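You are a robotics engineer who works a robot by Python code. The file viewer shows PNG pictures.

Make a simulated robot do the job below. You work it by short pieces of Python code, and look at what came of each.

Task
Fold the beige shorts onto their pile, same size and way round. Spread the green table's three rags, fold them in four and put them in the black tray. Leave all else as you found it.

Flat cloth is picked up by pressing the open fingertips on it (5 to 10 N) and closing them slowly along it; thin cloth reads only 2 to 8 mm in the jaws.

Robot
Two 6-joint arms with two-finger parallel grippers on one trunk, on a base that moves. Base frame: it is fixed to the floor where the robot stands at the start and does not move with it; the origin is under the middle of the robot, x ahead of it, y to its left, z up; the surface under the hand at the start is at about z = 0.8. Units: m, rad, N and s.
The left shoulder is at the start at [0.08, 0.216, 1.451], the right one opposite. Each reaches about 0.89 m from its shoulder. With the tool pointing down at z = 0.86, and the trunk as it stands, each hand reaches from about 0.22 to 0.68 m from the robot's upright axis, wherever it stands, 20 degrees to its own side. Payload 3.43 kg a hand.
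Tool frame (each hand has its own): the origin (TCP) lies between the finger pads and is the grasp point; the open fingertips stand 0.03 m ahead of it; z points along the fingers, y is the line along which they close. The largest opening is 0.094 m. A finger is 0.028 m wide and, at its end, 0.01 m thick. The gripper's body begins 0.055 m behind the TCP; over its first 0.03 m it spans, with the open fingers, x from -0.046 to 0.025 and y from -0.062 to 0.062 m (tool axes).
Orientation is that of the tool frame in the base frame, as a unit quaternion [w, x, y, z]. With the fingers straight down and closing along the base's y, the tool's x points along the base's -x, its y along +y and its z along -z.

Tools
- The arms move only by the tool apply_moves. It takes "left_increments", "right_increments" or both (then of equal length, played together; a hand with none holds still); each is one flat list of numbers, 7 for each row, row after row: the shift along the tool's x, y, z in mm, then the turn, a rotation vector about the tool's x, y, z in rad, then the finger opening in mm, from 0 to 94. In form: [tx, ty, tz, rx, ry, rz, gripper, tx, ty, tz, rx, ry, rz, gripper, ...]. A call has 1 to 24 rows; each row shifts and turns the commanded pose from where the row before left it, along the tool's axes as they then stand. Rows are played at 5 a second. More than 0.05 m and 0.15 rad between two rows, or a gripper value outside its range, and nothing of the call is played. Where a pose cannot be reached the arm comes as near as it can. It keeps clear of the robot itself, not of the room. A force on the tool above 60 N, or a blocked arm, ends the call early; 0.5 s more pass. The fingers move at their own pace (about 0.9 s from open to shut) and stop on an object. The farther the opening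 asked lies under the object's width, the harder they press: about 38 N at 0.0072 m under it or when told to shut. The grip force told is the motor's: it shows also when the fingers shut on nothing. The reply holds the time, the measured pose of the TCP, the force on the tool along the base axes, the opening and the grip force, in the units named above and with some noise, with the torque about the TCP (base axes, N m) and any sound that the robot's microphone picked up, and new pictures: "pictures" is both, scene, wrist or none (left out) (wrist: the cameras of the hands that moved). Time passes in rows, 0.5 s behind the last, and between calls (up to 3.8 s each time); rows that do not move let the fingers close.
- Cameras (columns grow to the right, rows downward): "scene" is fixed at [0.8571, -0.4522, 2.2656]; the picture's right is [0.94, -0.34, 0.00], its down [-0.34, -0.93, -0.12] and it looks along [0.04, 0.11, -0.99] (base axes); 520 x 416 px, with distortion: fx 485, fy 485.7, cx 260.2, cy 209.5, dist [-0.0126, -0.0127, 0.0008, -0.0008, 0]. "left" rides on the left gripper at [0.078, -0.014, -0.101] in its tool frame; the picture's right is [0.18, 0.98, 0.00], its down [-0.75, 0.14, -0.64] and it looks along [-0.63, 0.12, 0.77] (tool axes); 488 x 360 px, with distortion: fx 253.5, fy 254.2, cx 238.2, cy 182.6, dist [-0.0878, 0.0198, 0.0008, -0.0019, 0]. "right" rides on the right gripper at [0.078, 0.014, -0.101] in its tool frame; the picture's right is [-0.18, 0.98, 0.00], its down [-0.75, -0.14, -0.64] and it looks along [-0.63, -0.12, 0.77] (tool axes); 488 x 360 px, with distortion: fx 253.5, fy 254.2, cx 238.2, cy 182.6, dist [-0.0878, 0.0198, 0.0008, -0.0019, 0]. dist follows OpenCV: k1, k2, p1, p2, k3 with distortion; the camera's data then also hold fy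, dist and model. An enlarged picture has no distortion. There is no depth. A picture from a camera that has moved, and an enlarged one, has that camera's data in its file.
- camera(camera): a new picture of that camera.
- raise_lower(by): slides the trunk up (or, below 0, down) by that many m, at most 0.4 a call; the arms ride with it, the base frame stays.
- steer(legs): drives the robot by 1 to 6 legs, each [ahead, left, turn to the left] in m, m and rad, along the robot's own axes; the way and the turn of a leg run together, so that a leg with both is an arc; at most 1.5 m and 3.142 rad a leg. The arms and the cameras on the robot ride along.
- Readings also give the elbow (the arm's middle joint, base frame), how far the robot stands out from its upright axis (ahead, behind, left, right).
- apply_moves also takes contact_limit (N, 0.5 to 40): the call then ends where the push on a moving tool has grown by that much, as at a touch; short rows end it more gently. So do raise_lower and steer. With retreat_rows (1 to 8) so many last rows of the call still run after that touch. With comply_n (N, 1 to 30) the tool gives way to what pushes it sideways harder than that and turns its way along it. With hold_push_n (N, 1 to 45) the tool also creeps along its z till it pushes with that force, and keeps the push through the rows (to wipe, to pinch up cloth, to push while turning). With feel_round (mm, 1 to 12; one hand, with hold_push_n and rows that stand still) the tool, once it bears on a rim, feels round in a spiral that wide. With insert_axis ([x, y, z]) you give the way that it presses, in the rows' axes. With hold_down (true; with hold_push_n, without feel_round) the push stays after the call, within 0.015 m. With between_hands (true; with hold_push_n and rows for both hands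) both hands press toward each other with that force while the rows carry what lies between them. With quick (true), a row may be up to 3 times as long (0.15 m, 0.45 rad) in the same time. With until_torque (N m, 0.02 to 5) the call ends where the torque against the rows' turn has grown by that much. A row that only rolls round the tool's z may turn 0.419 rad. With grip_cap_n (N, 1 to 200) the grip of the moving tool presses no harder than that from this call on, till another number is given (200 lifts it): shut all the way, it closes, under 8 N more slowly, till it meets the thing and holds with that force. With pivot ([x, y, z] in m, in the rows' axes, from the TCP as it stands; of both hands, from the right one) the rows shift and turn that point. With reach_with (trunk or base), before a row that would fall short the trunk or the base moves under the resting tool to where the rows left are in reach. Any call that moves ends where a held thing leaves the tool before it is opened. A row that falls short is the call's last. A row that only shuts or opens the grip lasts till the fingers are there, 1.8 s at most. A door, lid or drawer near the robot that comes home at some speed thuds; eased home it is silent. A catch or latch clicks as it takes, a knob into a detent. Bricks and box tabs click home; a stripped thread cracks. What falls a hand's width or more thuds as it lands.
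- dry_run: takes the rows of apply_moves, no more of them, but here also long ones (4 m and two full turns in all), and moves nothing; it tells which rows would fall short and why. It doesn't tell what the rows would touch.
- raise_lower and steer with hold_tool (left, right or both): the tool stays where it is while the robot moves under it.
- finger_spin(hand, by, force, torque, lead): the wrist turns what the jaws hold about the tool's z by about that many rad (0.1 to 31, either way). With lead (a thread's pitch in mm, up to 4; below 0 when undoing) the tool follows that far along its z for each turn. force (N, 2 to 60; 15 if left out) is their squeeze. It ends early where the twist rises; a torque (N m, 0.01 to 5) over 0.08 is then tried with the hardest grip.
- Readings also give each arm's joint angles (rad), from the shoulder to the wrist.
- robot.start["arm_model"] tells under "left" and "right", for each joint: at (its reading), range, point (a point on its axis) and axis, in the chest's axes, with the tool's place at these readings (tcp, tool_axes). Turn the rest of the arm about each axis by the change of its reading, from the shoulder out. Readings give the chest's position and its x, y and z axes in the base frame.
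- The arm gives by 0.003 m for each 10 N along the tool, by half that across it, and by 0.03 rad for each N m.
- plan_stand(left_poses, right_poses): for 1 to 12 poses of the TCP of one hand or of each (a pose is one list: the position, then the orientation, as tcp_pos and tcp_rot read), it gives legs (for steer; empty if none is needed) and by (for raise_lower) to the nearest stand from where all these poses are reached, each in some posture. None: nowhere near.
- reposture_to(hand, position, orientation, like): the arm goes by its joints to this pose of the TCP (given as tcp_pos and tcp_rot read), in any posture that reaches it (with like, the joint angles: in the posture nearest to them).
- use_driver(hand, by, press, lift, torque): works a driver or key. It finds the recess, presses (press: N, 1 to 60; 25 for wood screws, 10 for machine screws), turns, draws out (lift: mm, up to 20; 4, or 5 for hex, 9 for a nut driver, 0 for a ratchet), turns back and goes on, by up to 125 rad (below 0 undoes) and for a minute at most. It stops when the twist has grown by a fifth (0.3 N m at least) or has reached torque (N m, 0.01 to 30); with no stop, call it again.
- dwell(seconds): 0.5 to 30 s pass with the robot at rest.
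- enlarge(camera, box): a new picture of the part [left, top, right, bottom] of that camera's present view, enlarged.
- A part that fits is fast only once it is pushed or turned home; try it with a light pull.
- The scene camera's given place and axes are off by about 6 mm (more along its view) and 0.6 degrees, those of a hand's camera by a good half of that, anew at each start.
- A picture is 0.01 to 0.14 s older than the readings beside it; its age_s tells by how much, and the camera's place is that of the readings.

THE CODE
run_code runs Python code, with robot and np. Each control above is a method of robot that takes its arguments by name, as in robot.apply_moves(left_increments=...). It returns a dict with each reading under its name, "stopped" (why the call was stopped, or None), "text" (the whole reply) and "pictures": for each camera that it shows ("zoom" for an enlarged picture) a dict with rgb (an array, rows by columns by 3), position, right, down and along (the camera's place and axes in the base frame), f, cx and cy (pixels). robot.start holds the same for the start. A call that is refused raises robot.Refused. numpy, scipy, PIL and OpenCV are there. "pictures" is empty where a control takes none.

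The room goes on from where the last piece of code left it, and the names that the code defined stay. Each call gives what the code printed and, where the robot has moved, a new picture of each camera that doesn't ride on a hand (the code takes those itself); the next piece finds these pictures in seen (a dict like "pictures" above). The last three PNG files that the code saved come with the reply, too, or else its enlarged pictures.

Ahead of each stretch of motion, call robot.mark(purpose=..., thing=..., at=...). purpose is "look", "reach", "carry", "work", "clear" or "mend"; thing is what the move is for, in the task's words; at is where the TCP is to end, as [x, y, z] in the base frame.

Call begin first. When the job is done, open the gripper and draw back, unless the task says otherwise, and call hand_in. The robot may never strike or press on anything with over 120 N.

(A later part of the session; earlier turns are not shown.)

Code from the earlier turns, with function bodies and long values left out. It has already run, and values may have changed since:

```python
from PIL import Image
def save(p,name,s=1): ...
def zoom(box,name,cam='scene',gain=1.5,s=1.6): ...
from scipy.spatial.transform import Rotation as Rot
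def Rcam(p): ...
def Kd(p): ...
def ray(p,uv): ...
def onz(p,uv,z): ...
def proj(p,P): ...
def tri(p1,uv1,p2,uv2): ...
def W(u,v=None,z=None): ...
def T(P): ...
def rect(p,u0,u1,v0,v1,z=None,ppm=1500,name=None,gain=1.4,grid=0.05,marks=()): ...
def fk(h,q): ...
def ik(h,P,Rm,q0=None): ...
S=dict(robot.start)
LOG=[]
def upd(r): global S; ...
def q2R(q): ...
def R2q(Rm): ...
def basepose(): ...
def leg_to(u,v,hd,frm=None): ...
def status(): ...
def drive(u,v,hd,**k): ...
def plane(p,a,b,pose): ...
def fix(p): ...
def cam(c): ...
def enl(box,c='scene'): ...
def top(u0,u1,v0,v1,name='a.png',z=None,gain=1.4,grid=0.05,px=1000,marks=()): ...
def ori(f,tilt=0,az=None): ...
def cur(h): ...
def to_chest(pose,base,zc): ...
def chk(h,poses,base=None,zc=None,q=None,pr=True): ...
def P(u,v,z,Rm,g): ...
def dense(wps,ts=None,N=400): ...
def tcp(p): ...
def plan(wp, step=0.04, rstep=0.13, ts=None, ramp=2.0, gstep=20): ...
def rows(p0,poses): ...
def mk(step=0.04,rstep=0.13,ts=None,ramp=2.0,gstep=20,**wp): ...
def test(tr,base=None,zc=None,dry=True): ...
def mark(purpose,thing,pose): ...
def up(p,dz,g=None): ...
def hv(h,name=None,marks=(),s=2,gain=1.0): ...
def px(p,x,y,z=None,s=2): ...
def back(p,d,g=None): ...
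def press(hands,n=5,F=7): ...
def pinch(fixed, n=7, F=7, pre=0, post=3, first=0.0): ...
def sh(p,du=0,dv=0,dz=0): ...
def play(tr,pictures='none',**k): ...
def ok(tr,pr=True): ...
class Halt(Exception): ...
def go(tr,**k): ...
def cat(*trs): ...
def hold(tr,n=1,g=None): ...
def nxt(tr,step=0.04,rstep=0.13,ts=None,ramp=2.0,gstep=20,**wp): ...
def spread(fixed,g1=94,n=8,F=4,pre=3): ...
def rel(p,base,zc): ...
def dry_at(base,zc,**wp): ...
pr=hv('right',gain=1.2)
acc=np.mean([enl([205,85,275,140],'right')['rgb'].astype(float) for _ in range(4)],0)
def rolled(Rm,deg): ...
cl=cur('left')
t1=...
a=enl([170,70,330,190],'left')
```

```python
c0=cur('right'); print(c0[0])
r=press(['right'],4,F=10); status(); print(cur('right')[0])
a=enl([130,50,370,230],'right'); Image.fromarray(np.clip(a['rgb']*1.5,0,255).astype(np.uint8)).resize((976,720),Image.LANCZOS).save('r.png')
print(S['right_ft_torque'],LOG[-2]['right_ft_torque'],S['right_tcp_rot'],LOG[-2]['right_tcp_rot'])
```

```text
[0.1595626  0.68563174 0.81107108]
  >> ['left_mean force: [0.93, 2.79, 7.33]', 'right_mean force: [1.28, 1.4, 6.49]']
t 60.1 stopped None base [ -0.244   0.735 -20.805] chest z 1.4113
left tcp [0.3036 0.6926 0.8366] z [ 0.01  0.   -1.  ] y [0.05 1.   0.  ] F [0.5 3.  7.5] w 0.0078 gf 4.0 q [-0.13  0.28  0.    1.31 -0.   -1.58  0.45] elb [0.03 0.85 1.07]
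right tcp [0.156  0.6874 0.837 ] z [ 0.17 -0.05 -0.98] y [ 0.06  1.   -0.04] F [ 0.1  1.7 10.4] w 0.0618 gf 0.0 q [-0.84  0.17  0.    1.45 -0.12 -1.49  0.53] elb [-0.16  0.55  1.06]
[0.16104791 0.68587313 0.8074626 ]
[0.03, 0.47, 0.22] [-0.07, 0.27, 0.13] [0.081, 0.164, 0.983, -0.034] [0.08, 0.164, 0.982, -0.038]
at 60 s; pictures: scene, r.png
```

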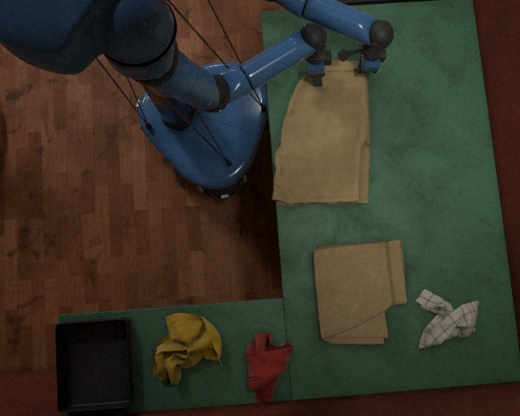

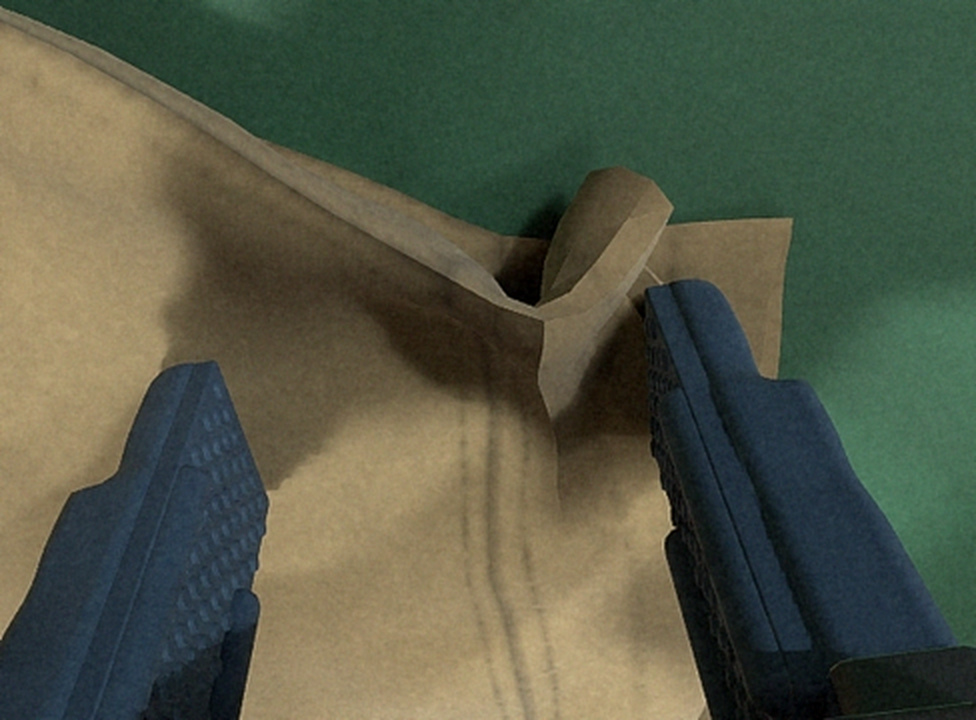

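```python
c0=cur('right'); y=c0[1][:,1].copy(); y[2]=0; y/=np.linalg.norm(y)
ps=[]; n=10; r0=np.degrees(np.arcsin(2.6/67))
for i in range(n+3):
    g=max(0,62*(1-(i+1)/n)); ro=min(6,np.degrees(np.arcsin(2.6/(g+5))))-r0
    ps.append((c0[0]-y*(62-g)/2000,rolled(c0[1],ro),g))
r=play({'right':ps},hold_push_n=10); status()
r=upd(robot.apply_moves(left_increments=[0,0,0,0,0,0,4, 0,0,0,0,0,0,0, 0,0,0,0,0,0,0],pictures='none')); status()
a=enl([130,50,370,230],'right'); Image.fromarray(np.clip(a['rgb']*1.5,0,255).astype(np.uint8)).resize((976,720),Image.LANCZOS).save('r.png')
a=enl([170,70,330,190],'left'); save(a,'l.png',2)
```

```text
>> ['left_mean force: [-0.27, 1.96, 6.85]', 'right_mean force: [3.68, 3.83, 9.79]']
t 63.2 stopped None base [ -0.244   0.735 -20.805] chest z 1.4112
left tcp [0.3037 0.6925 0.8365] z [ 0.  0. -1.] y [0.05 1.   0.  ] F [-2.   2.   7.3] w 0.0075 gf 4.2 q [-0.13  0.28  0.    1.31 -0.   -1.59  0.45] elb [0.03 0.84 1.07]
right tcp [0.1568 0.66   0.8375] z [ 0.17 -0.11 -0.98] y [ 0.08  0.99 -0.1 ] F [ 2.8  4.3 10.3] w 0.0107 gf 34.4 q [-0.81  0.15  0.    1.47 -0.18 -1.52  0.51] elb [-0.16  0.55  1.06]
t 64.9 stopped None base [ -0.244   0.735 -20.805] chest z 1.4112
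left tcp [0.3037 0.6916 0.8386] z [ 0.   -0.01 -1.  ] y [ 0.05  1.   -0.01] F [-1.   0.3  4.4] w 0.0029 gf 37.7 q [-0.13  0.28  0.    1.32  0.   -1.59  0.45] elb [0.03 0.85 1.07]
right tcp [0.1567 0.6598 0.8375] z [ 0.17 -0.11 -0.98] y [ 0.08  0.99 -0.1 ] F [ 2.7  4.5 10.5] w 0.0107 gf 34.1 q [-0.81  0.15  0.    1.47 -0.18 -1.52  0.51] elb [-0.16  0.55  1.06]
at 65 s; pictures: scene, r.png, l.png
```

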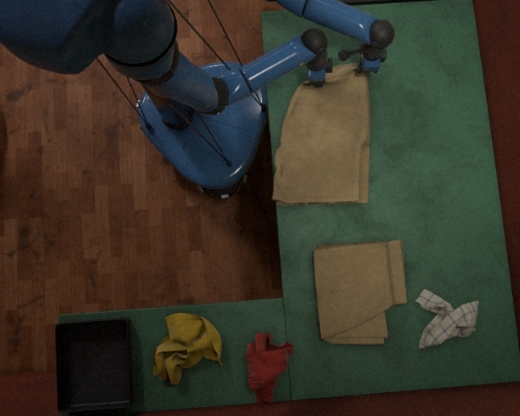

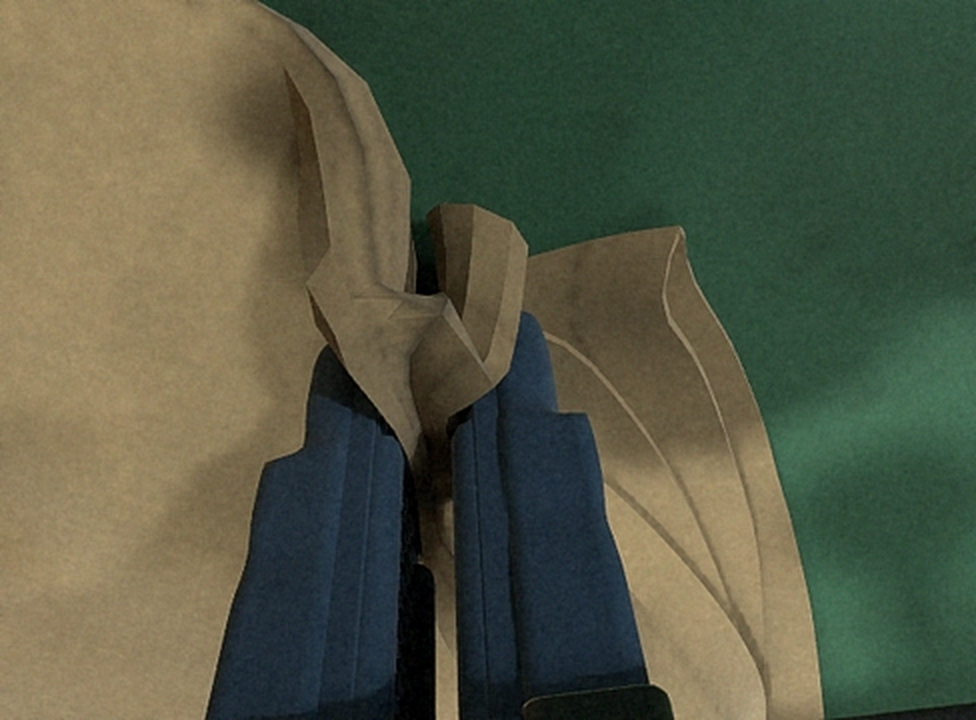

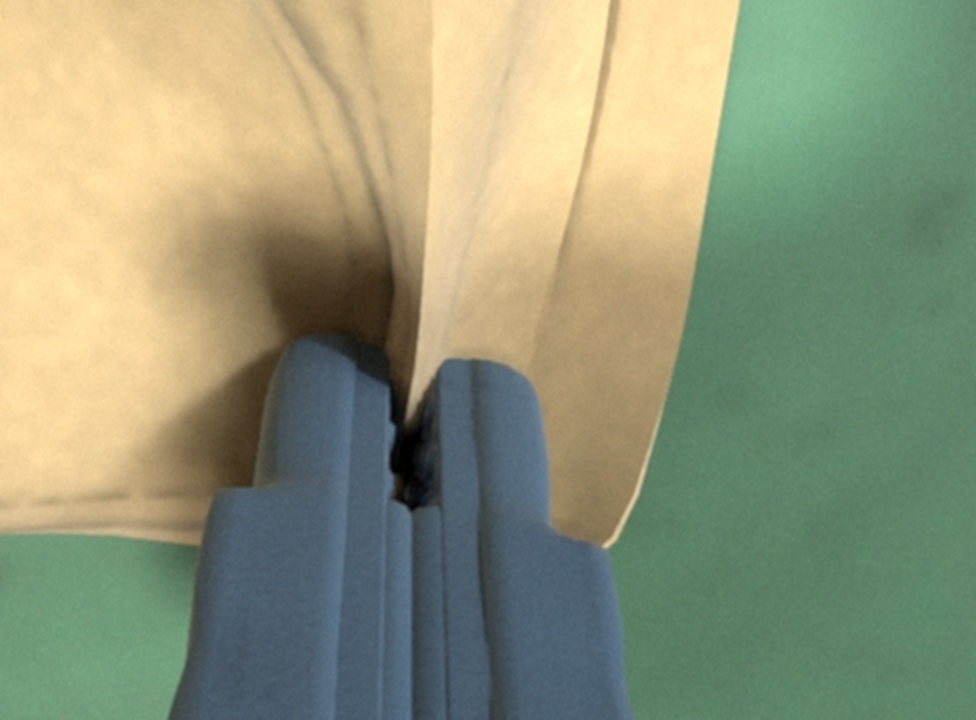

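```python
print(cur('left')[0],cur('right')[0])
mark('work','beige shorts',[0.145,0.28,0.85])
t1=mk(step=0.025,left=[P(0.303,0.685,0.835,ori(-3,2),0),P(0.302,0.668,0.872,ori(-3,3),0)],right=[P(0.161,0.652,0.83,ori(-3,12),0),P(0.16,0.64,0.86,ori(-3,14),0)])
go(t1); status()
pl=hv('left');pr=hv('right',gain=1.3); top(-0.05,0.45,0.4,0.85);
```

```text
[0.30378721 0.69143989 0.8086006 ] [0.16181277 0.65645019 0.80812832]
t 66.4 stopped None base [ -0.244   0.735 -20.805] chest z 1.4112
left tcp [0.3008 0.669  0.8967] z [ 0.05  0.01 -1.  ] y [0.05 1.   0.01] F [-0.2  1.5 -0.3] w 0.0029 gf 38.0 q [-0.2   0.28  0.    1.5  -0.03 -1.74  0.51] elb [0.02 0.84 1.07]
right tcp [0.1523 0.6387 0.8839] z [ 0.23 -0.02 -0.97] y [ 0.05  1.   -0.01] F [ 1.5  0.7 -0.6] w 0.0101 gf 31.5 q [-0.74  0.06  0.    1.72 -0.1  -1.58  0.41] elb [-0.19  0.53  1.05]
at 66 s; pictures: scene, l.png, r.png, a.png
```

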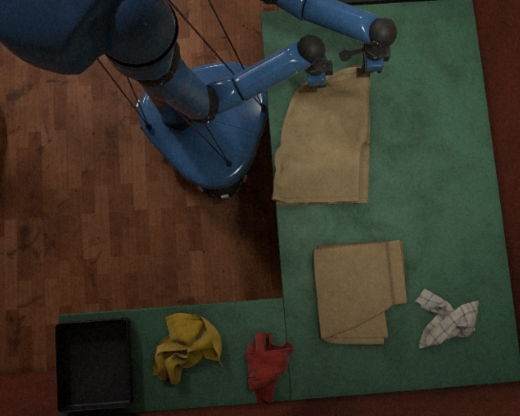

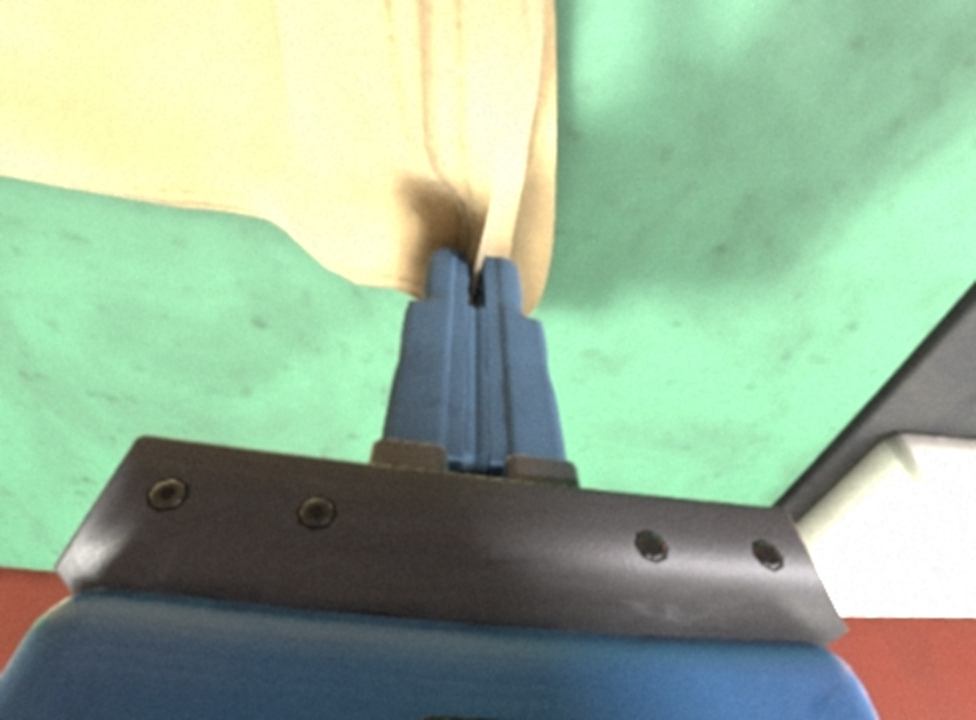

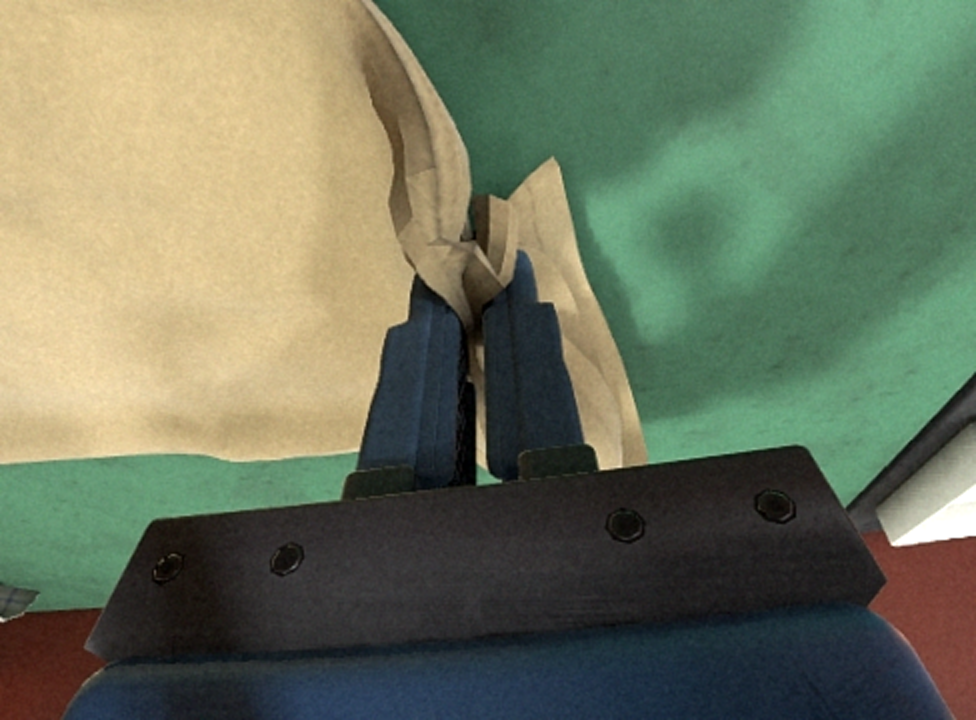

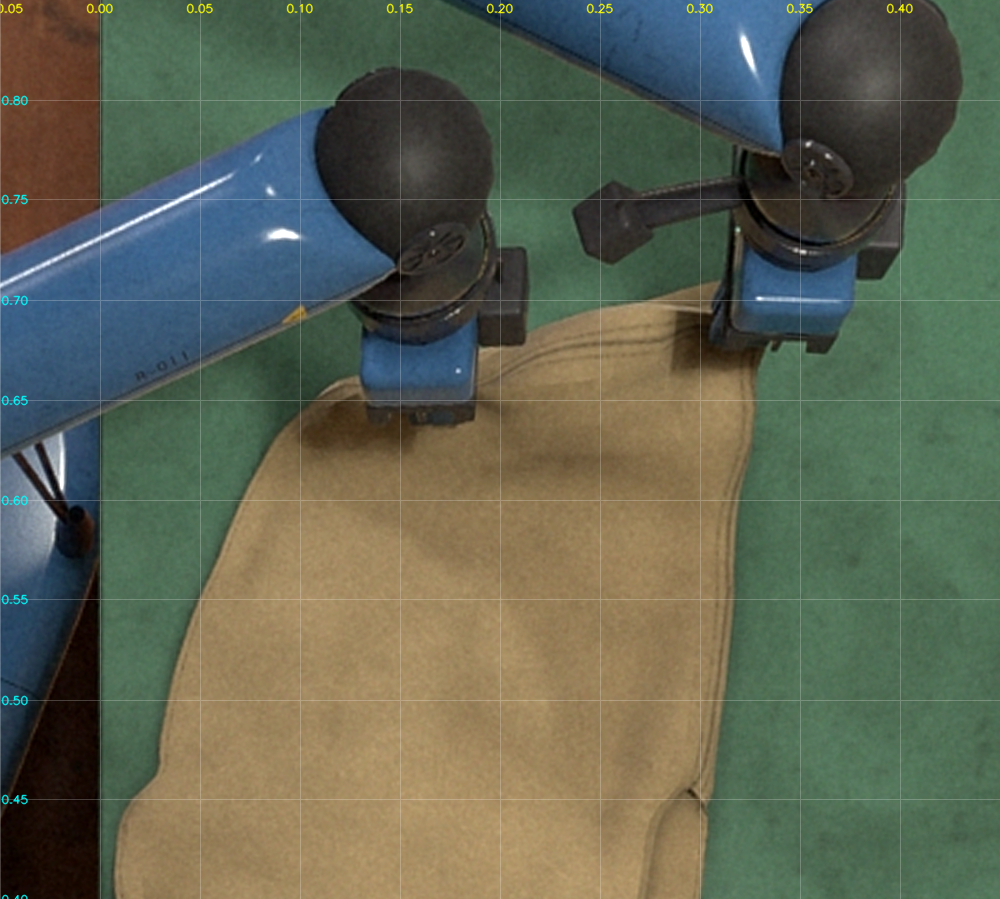

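```python
t1=mk(step=0.025,left=[P(0.301,0.625,0.945,ori(-3,5),0)],right=[P(0.159,0.605,0.915,ori(-3,15),0)])
go(t1)
b=basepose(); r=drive(b[0]-0.013,b[1]-0.28,b[2]); print(r['stopped']); status()
pl=hv('left');pr=hv('right',gain=1.3); top(-0.05,0.45,0.15,0.65);
```

```text
None
t 70.4 stopped None base [ -0.258   0.461 -21.32 ] chest z 1.4112
left tcp [0.2844 0.3466 0.9749] z [ 0.08 -0.   -1.  ] y [ 0.05  1.   -0.  ] F [0.1 0.2 0.2] w 0.0029 gf 38.0 q [-0.28  0.36  0.    1.62 -0.05 -1.92  0.58] elb [0.02 0.53 1.09]
right tcp [0.1369 0.3266 0.9435] z [ 0.26 -0.01 -0.96] y [0.06 1.   0.  ] F [ 1.8  1.4 -1.9] w 0.0101 gf 32.2 q [-0.65  0.04  0.    1.93 -0.09 -1.72  0.31] elb [-0.21  0.24  1.05]
at 71 s; pictures: scene, l.png, r.png, a.png
```

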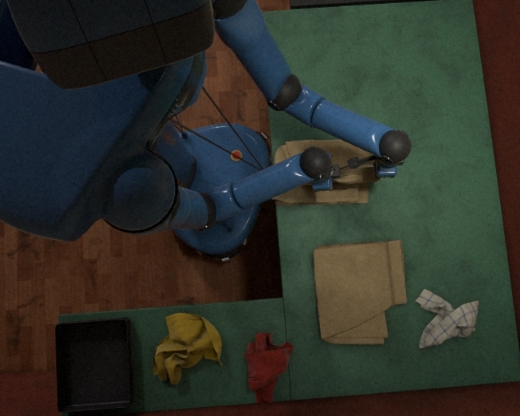

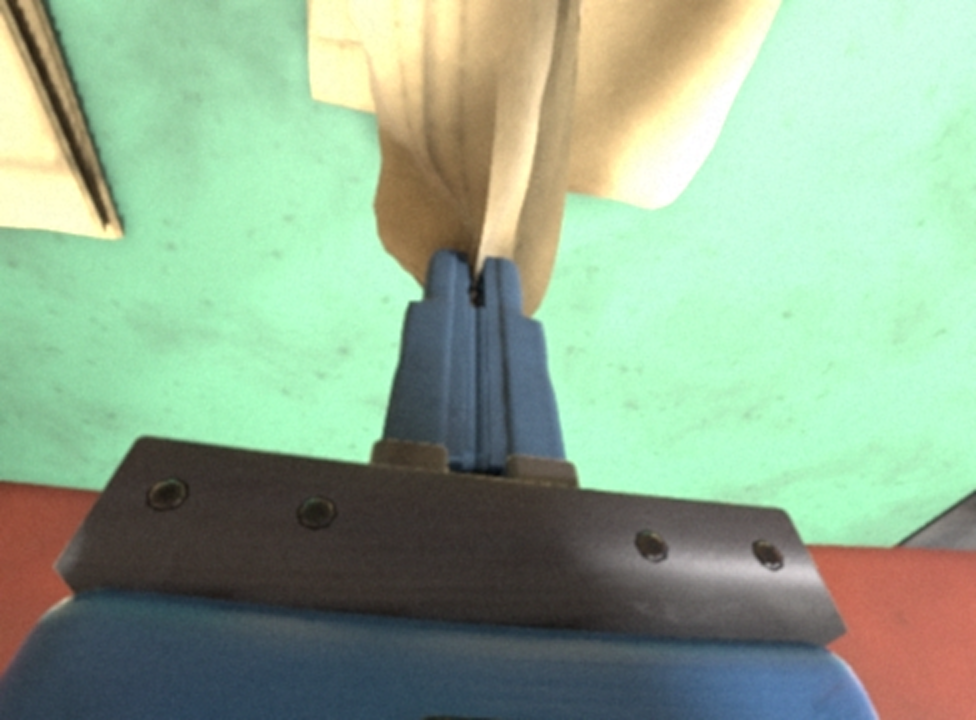

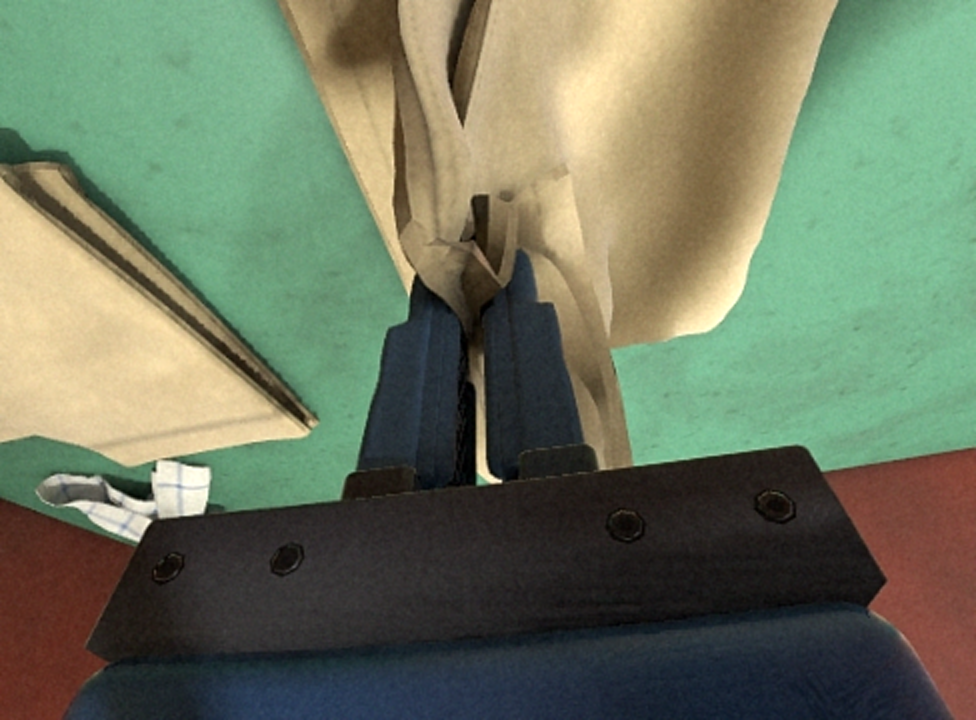

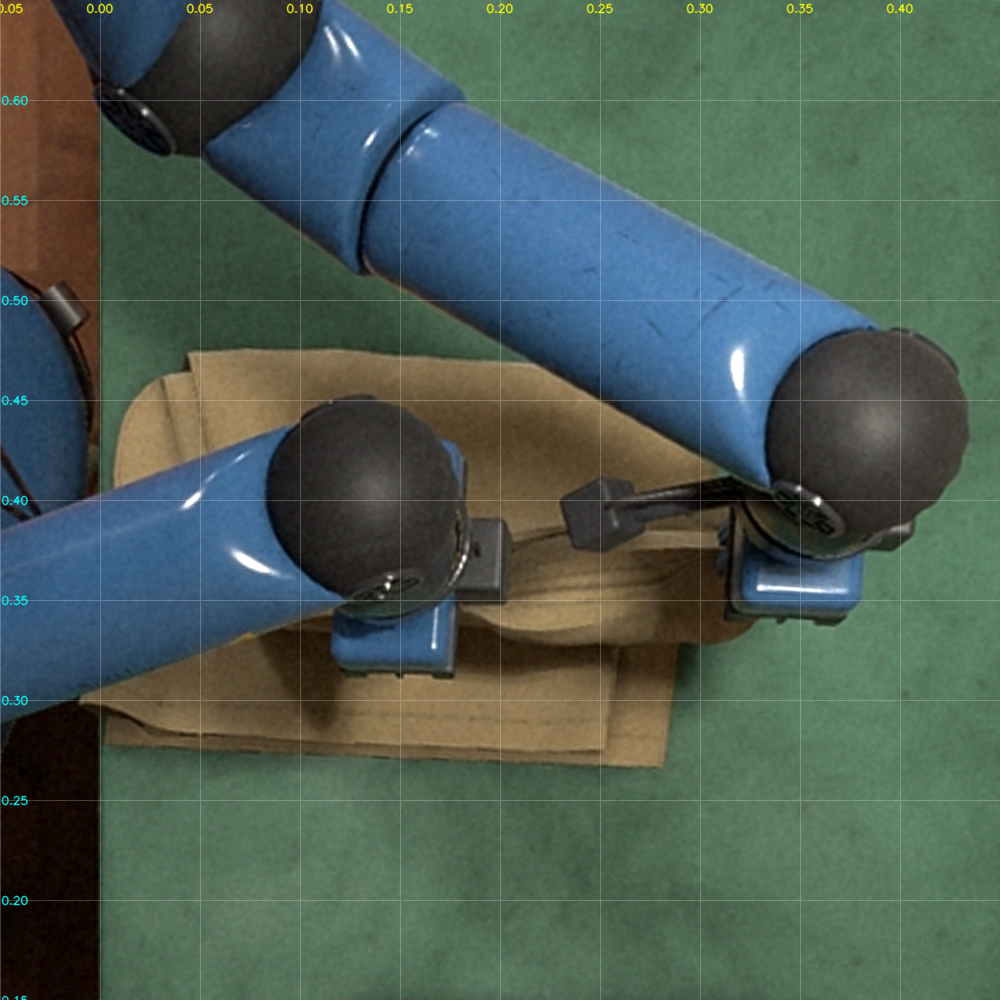

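```python
t1=mk(step=0.025,left=[P(0.285,0.29,0.90,ori(-3,6),0),P(0.284,0.255,0.853,ori(-3,7),0),P(0.283,0.242,0.822,ori(-3,7),0)],
 right=[P(0.145,0.305,0.885,ori(-3,15),0),P(0.145,0.291,0.855,ori(-3,16),0),P(0.145,0.285,0.83,ori(-3,16),0)])
go(t1); status()
pl=hv('left');pr=hv('right',gain=1.3); top(-0.05,0.45,0.1,0.6);
```

```text
t 73.0 stopped None base [ -0.258   0.461 -21.32 ] chest z 1.4112
left tcp [0.2789 0.2437 0.8528] z [ 0.12 -0.01 -0.99] y [ 0.05  1.   -0.  ] F [-2.6  2.9  2.2] w 0.0029 gf 38.3 q [-0.45  0.53  0.    0.96 -0.08 -1.41  0.78] elb [0.04 0.47 1.12]
right tcp [0.1372 0.2863 0.8596] z [ 0.28 -0.02 -0.96] y [0.06 1.   0.  ] F [ 1.5 -1.3  0.9] w 0.0101 gf 31.8 q [-0.54 -0.03  0.    1.74 -0.06 -1.44  0.23] elb [-0.23  0.23  1.05]
at 73 s; pictures: scene, l.png, r.png, a.png
```

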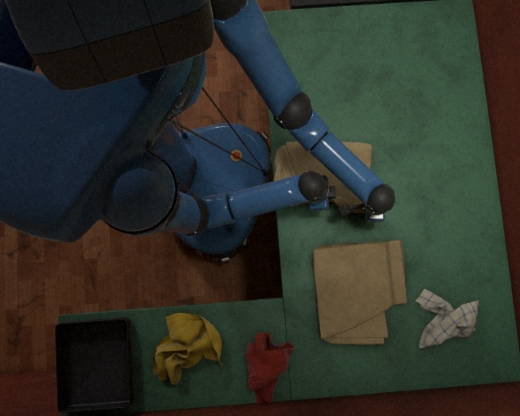

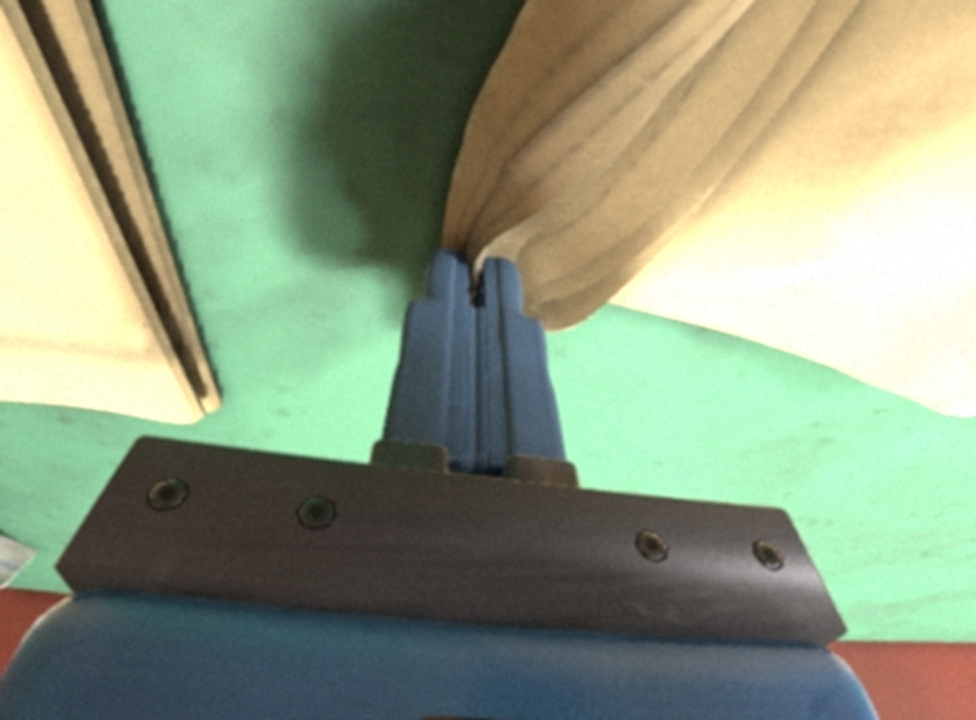

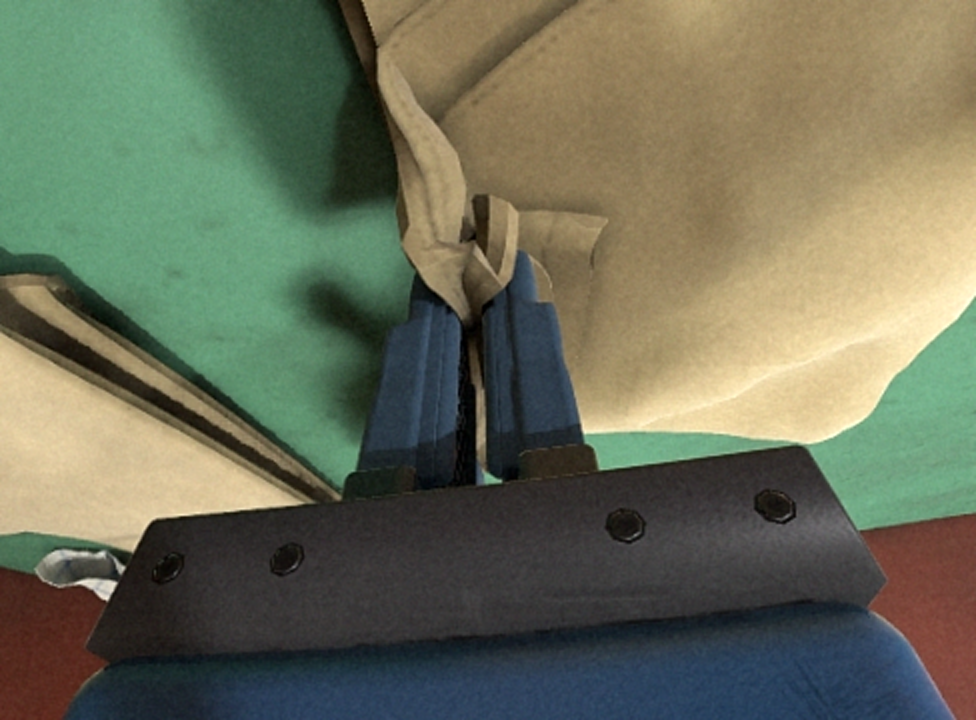

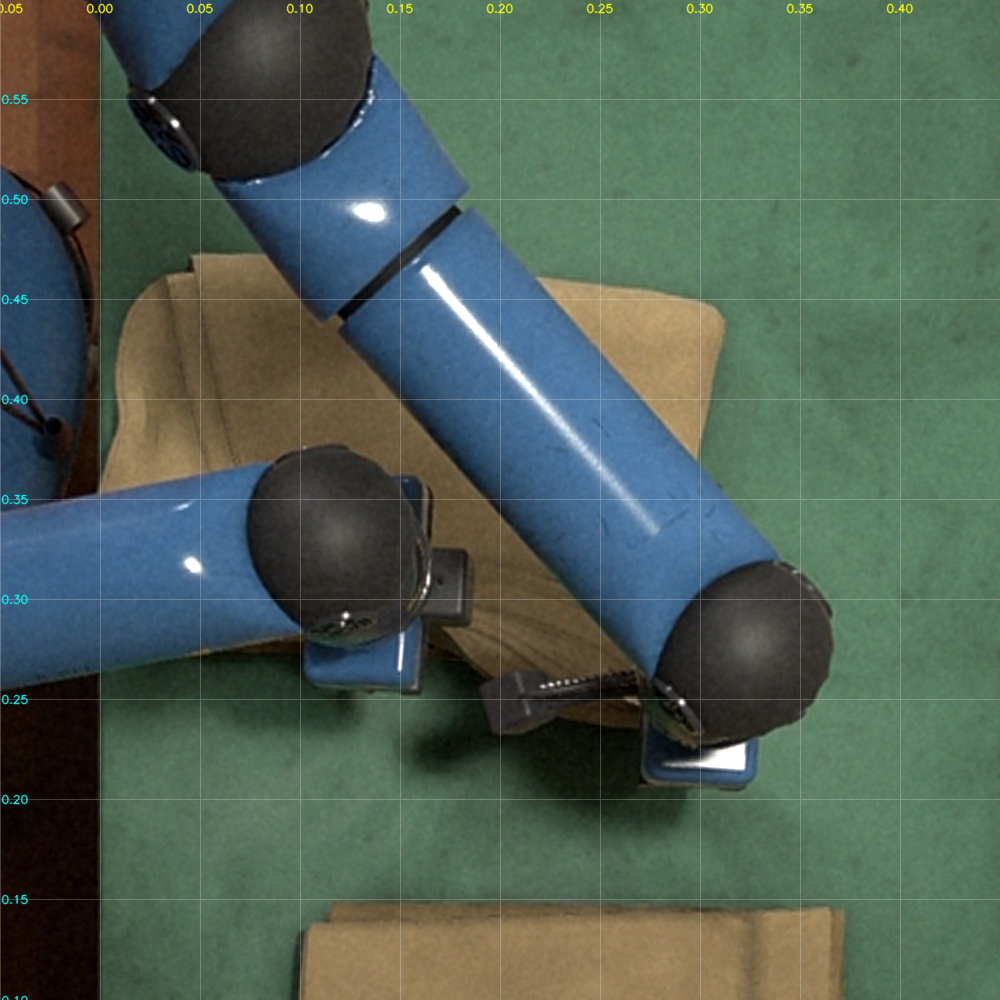

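```python
mark('clear','beige shorts',[0.145,0.275,0.86])
t1=mk(step=0.012,left=[P(0.283,0.242,0.822,ori(-3,7),0)],right=[P(0.145,0.272,0.828,ori(-3,16),0)])
t2=nxt(t1,gstep=22,ramp=1,left=[P(0.283,0.247,0.828,ori(-3,7),94)],right=[P(0.145,0.278,0.833,ori(-3,16),94)])
go(cat(t1,t2)); status()
pl=hv('left');pr=hv('right',gain=1.3); top(-0.05,0.45,0.1,0.6);
```

```text
t 75.2 stopped None base [ -0.258   0.461 -21.32 ] chest z 1.4112
left tcp [0.2804 0.2473 0.8563] z [ 0.12 -0.01 -0.99] y [ 0.05  1.   -0.  ] F [-1.3  1.   0.3] w 0.0937 gf 0.0 q [-0.45  0.52  0.    0.99 -0.08 -1.43  0.77] elb [0.04 0.48 1.12]
right tcp [0.1367 0.2787 0.8614] z [ 0.28 -0.01 -0.96] y [0.05 1.   0.  ] F [ 1.4  1.2 -1.6] w 0.094 gf 0.0 q [-0.52 -0.03  0.    1.75 -0.05 -1.44  0.2 ] elb [-0.24  0.23  1.05]
at 75 s; pictures: scene, l.png, r.png, a.png
```

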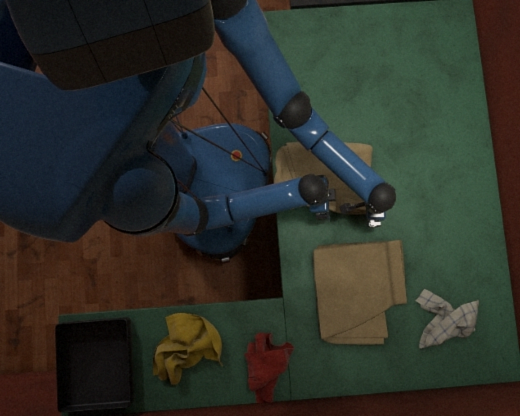

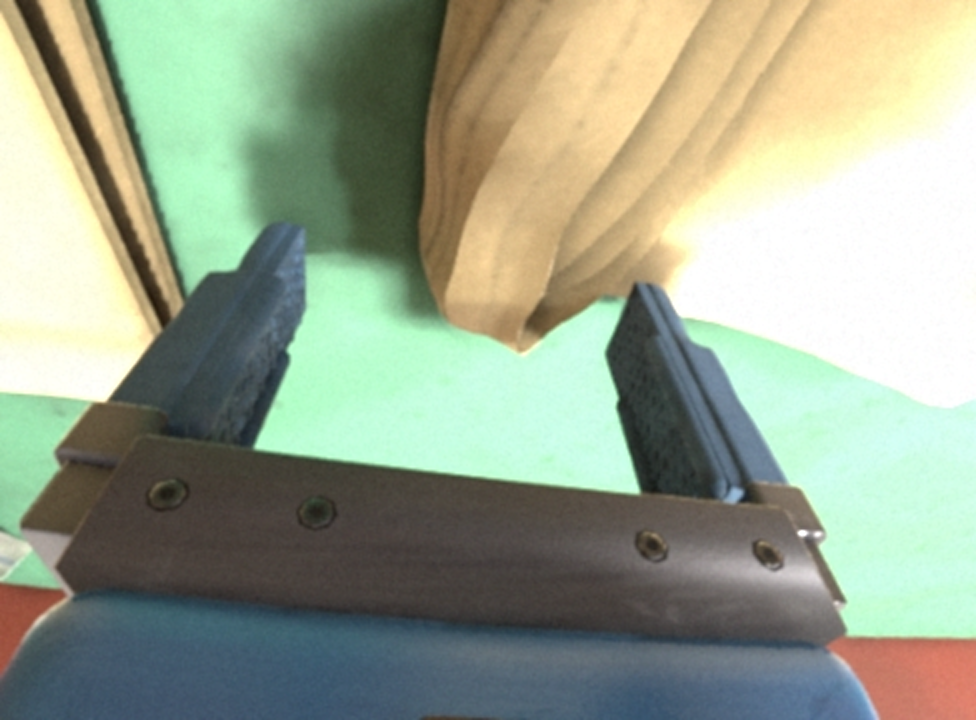

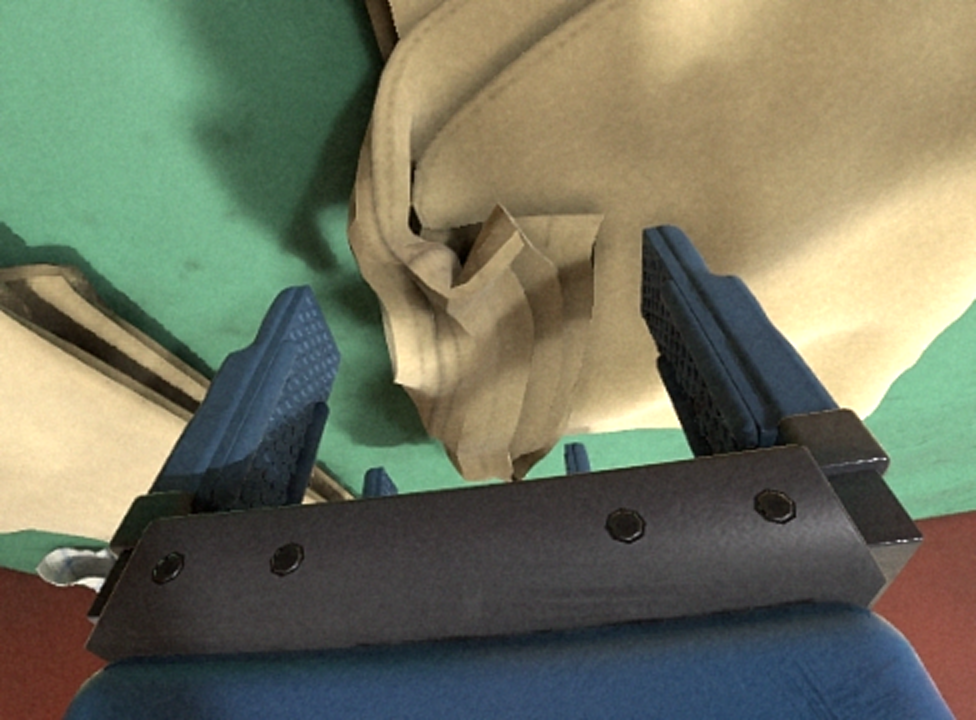

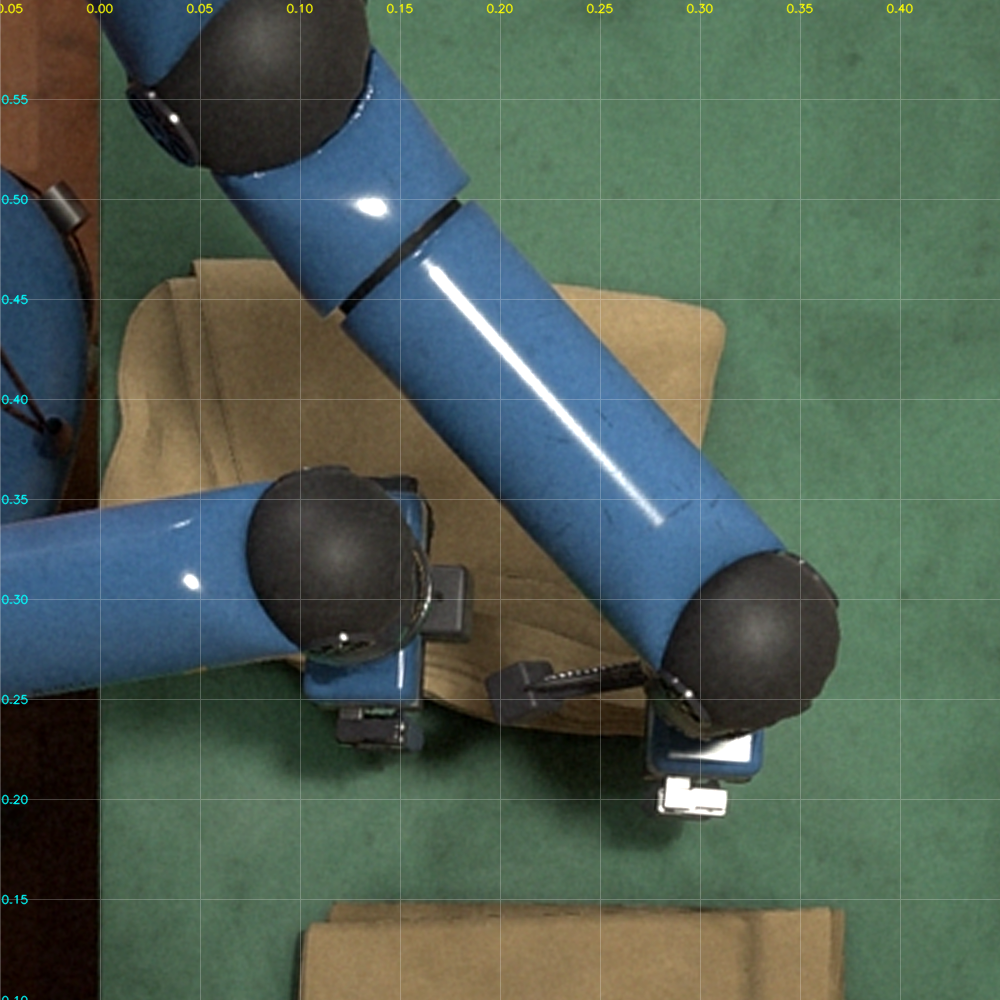

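```python
mark('work','beige shorts',[0.15,0.21,0.845])
RL=ori(-3,8); RR=ori(-3,12)
t1=mk(step=0.022,gstep=20,left=[P(0.278,0.262,0.85,RL,75),P(0.272,0.31,0.85,RL,10),P(0.272,0.32,0.83,RL,4),P(0.272,0.31,0.8155,RL,4),P(0.27,0.265,0.8135,RL,4),P(0.268,0.235,0.8105,RL,4),P(0.267,0.20,0.8105,RL,4)],
  right=[P(0.148,0.293,0.856,RR,75),P(0.153,0.335,0.856,RR,10),P(0.153,0.343,0.835,RR,4),P(0.153,0.335,0.8175,RR,4),P(0.151,0.28,0.8165,RR,4),P(0.149,0.245,0.8125,RR,4),P(0.147,0.208,0.8115,RR,4)],ts=[0,1.2,3,4,4.8,7,8.5,10])
print(len(t1['left']),ok(t1))
```

```text
DRY 14 right hand would fall short: row 3, 5 (row 3: the arm would meet the other arm; short by 0.008 m and 0.0 rad; another posture of the arm reaches the last pose; with reach_with the robot looks for a place from which the rows are in reach)
14 False
at 75 s; pictures: scene
```

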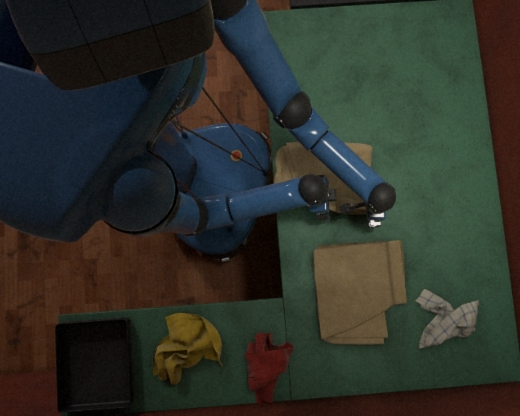

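```python
RL=ori(-3,5); RR=ori(-3,20)
t1=mk(step=0.017,gstep=20,left=[P(0.279,0.262,0.85,RL,75),P(0.274,0.31,0.85,RL,10),P(0.274,0.32,0.83,RL,4),P(0.274,0.31,0.815,RL,4),P(0.272,0.265,0.813,RL,4),P(0.270,0.235,0.810,RL,4),P(0.269,0.20,0.810,RL,4)],
  right=[P(0.148,0.293,0.856,RR,75),P(0.153,0.335,0.856,RR,10),P(0.153,0.343,0.836,RR,4),P(0.153,0.335,0.819,RR,4),P(0.152,0.28,0.818,RR,4),P(0.151,0.245,0.814,RR,4),P(0.15,0.208,0.813,RR,4)],ts=[0,1.2,3,4,4.8,7,8.5,10])
go(t1); status()
pl=hv('left');pr=hv('right',gain=1.3); top(-0.05,0.45,0.1,0.6);
```

```text
t 79.0 stopped None base [ -0.258   0.461 -21.32 ] chest z 1.4112
left tcp [0.2655 0.1999 0.8407] z [ 0.09  0.   -1.  ] y [0.06 1.   0.01] F [0.1 0.9 1.2] w 0.0041 gf 0.0 q [-0.52  0.68  0.    0.66 -0.08 -1.28  0.85] elb [0.06 0.43 1.15]
right tcp [0.1394 0.2082 0.8414] z [ 0.34 -0.02 -0.94] y [ 0.05  1.   -0.  ] F [0.5 1.6 1.1] w 0.0038 gf 0.0 q [-0.31 -0.07  0.    1.72 -0.   -1.3  -0.  ] elb [-0.25  0.23  1.05]
at 79 s; pictures: scene, l.png, r.png, a.png
```

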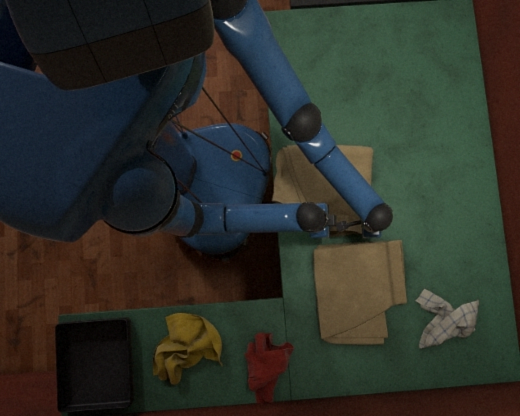

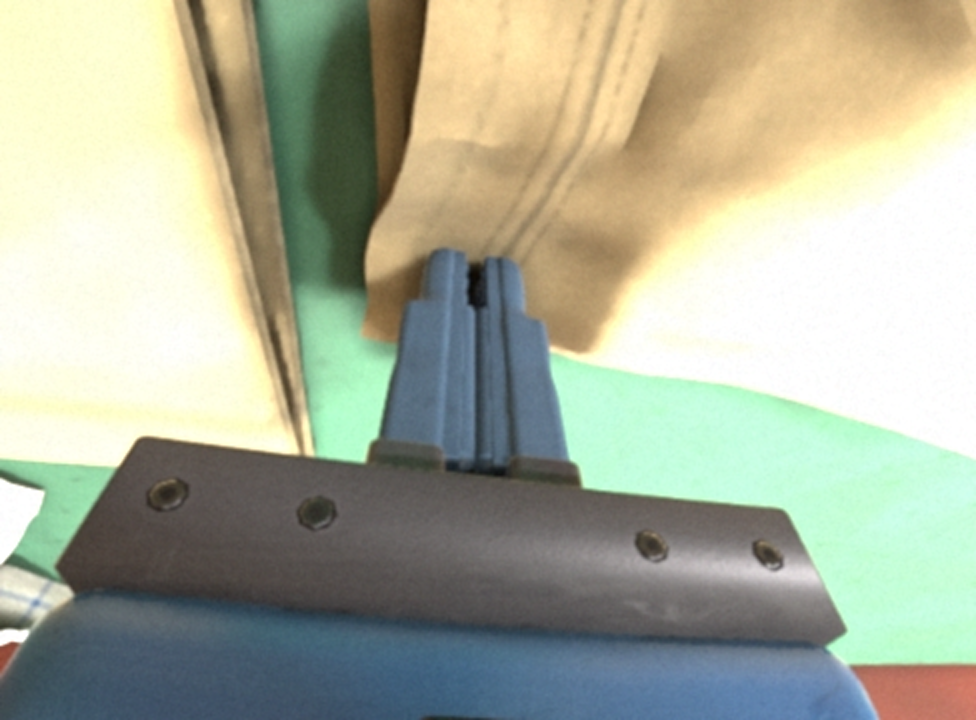

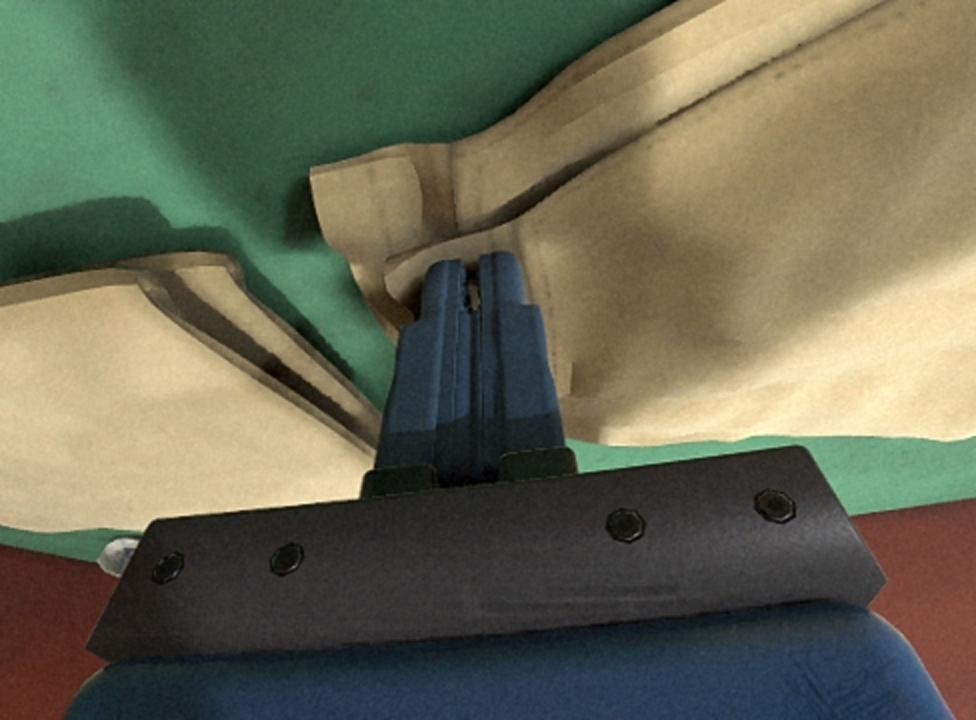

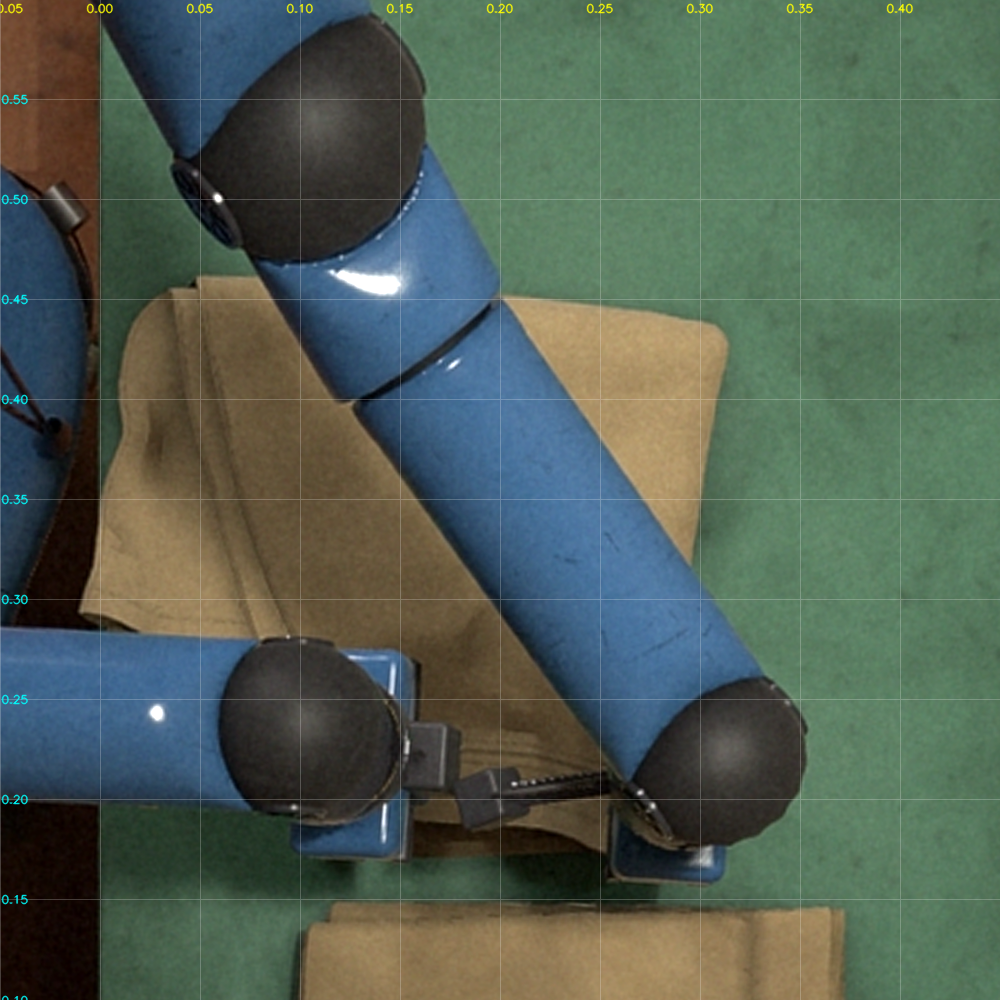

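```python
fL=P(0.272,0.422,0.807,rolled(ori(-5,0),8),62); fR=P(0.072,0.439,0.811,rolled(ori(-5,18),8),62)
for base in [basepose(),(-0.30,0.47,-15),(-0.30,0.53,-20),(-0.28,0.55,-20),(-0.33,0.5,-15)]:
    print(np.round(base,3),dry_at(base,1.411,left=[up(fL,0.06),fL],right=[up(fR,0.06),fR])[:300])
```

```text
[ -0.258   0.461 -21.32 ] right hand would fall short: row 1, 2 (row 1: the arm would meet the robot's body; short by 0.028 m and 0.017 rad; no clear posture reaches the last pose from here; it does with the base 0.0 m ahead and 0.1 to the left; it does with the tool turned by [0.244, 0.105, 0.035] rad about the base axes; w
[ -0.3    0.47 -15.  ] every row is in reach
[ -0.3    0.53 -20.  ] every row is in reach
[ -0.28   0.55 -20.  ] every row is in reach
[ -0.33   0.5  -15.  ] every row is in reach
at 79 s; pictures: scene
```

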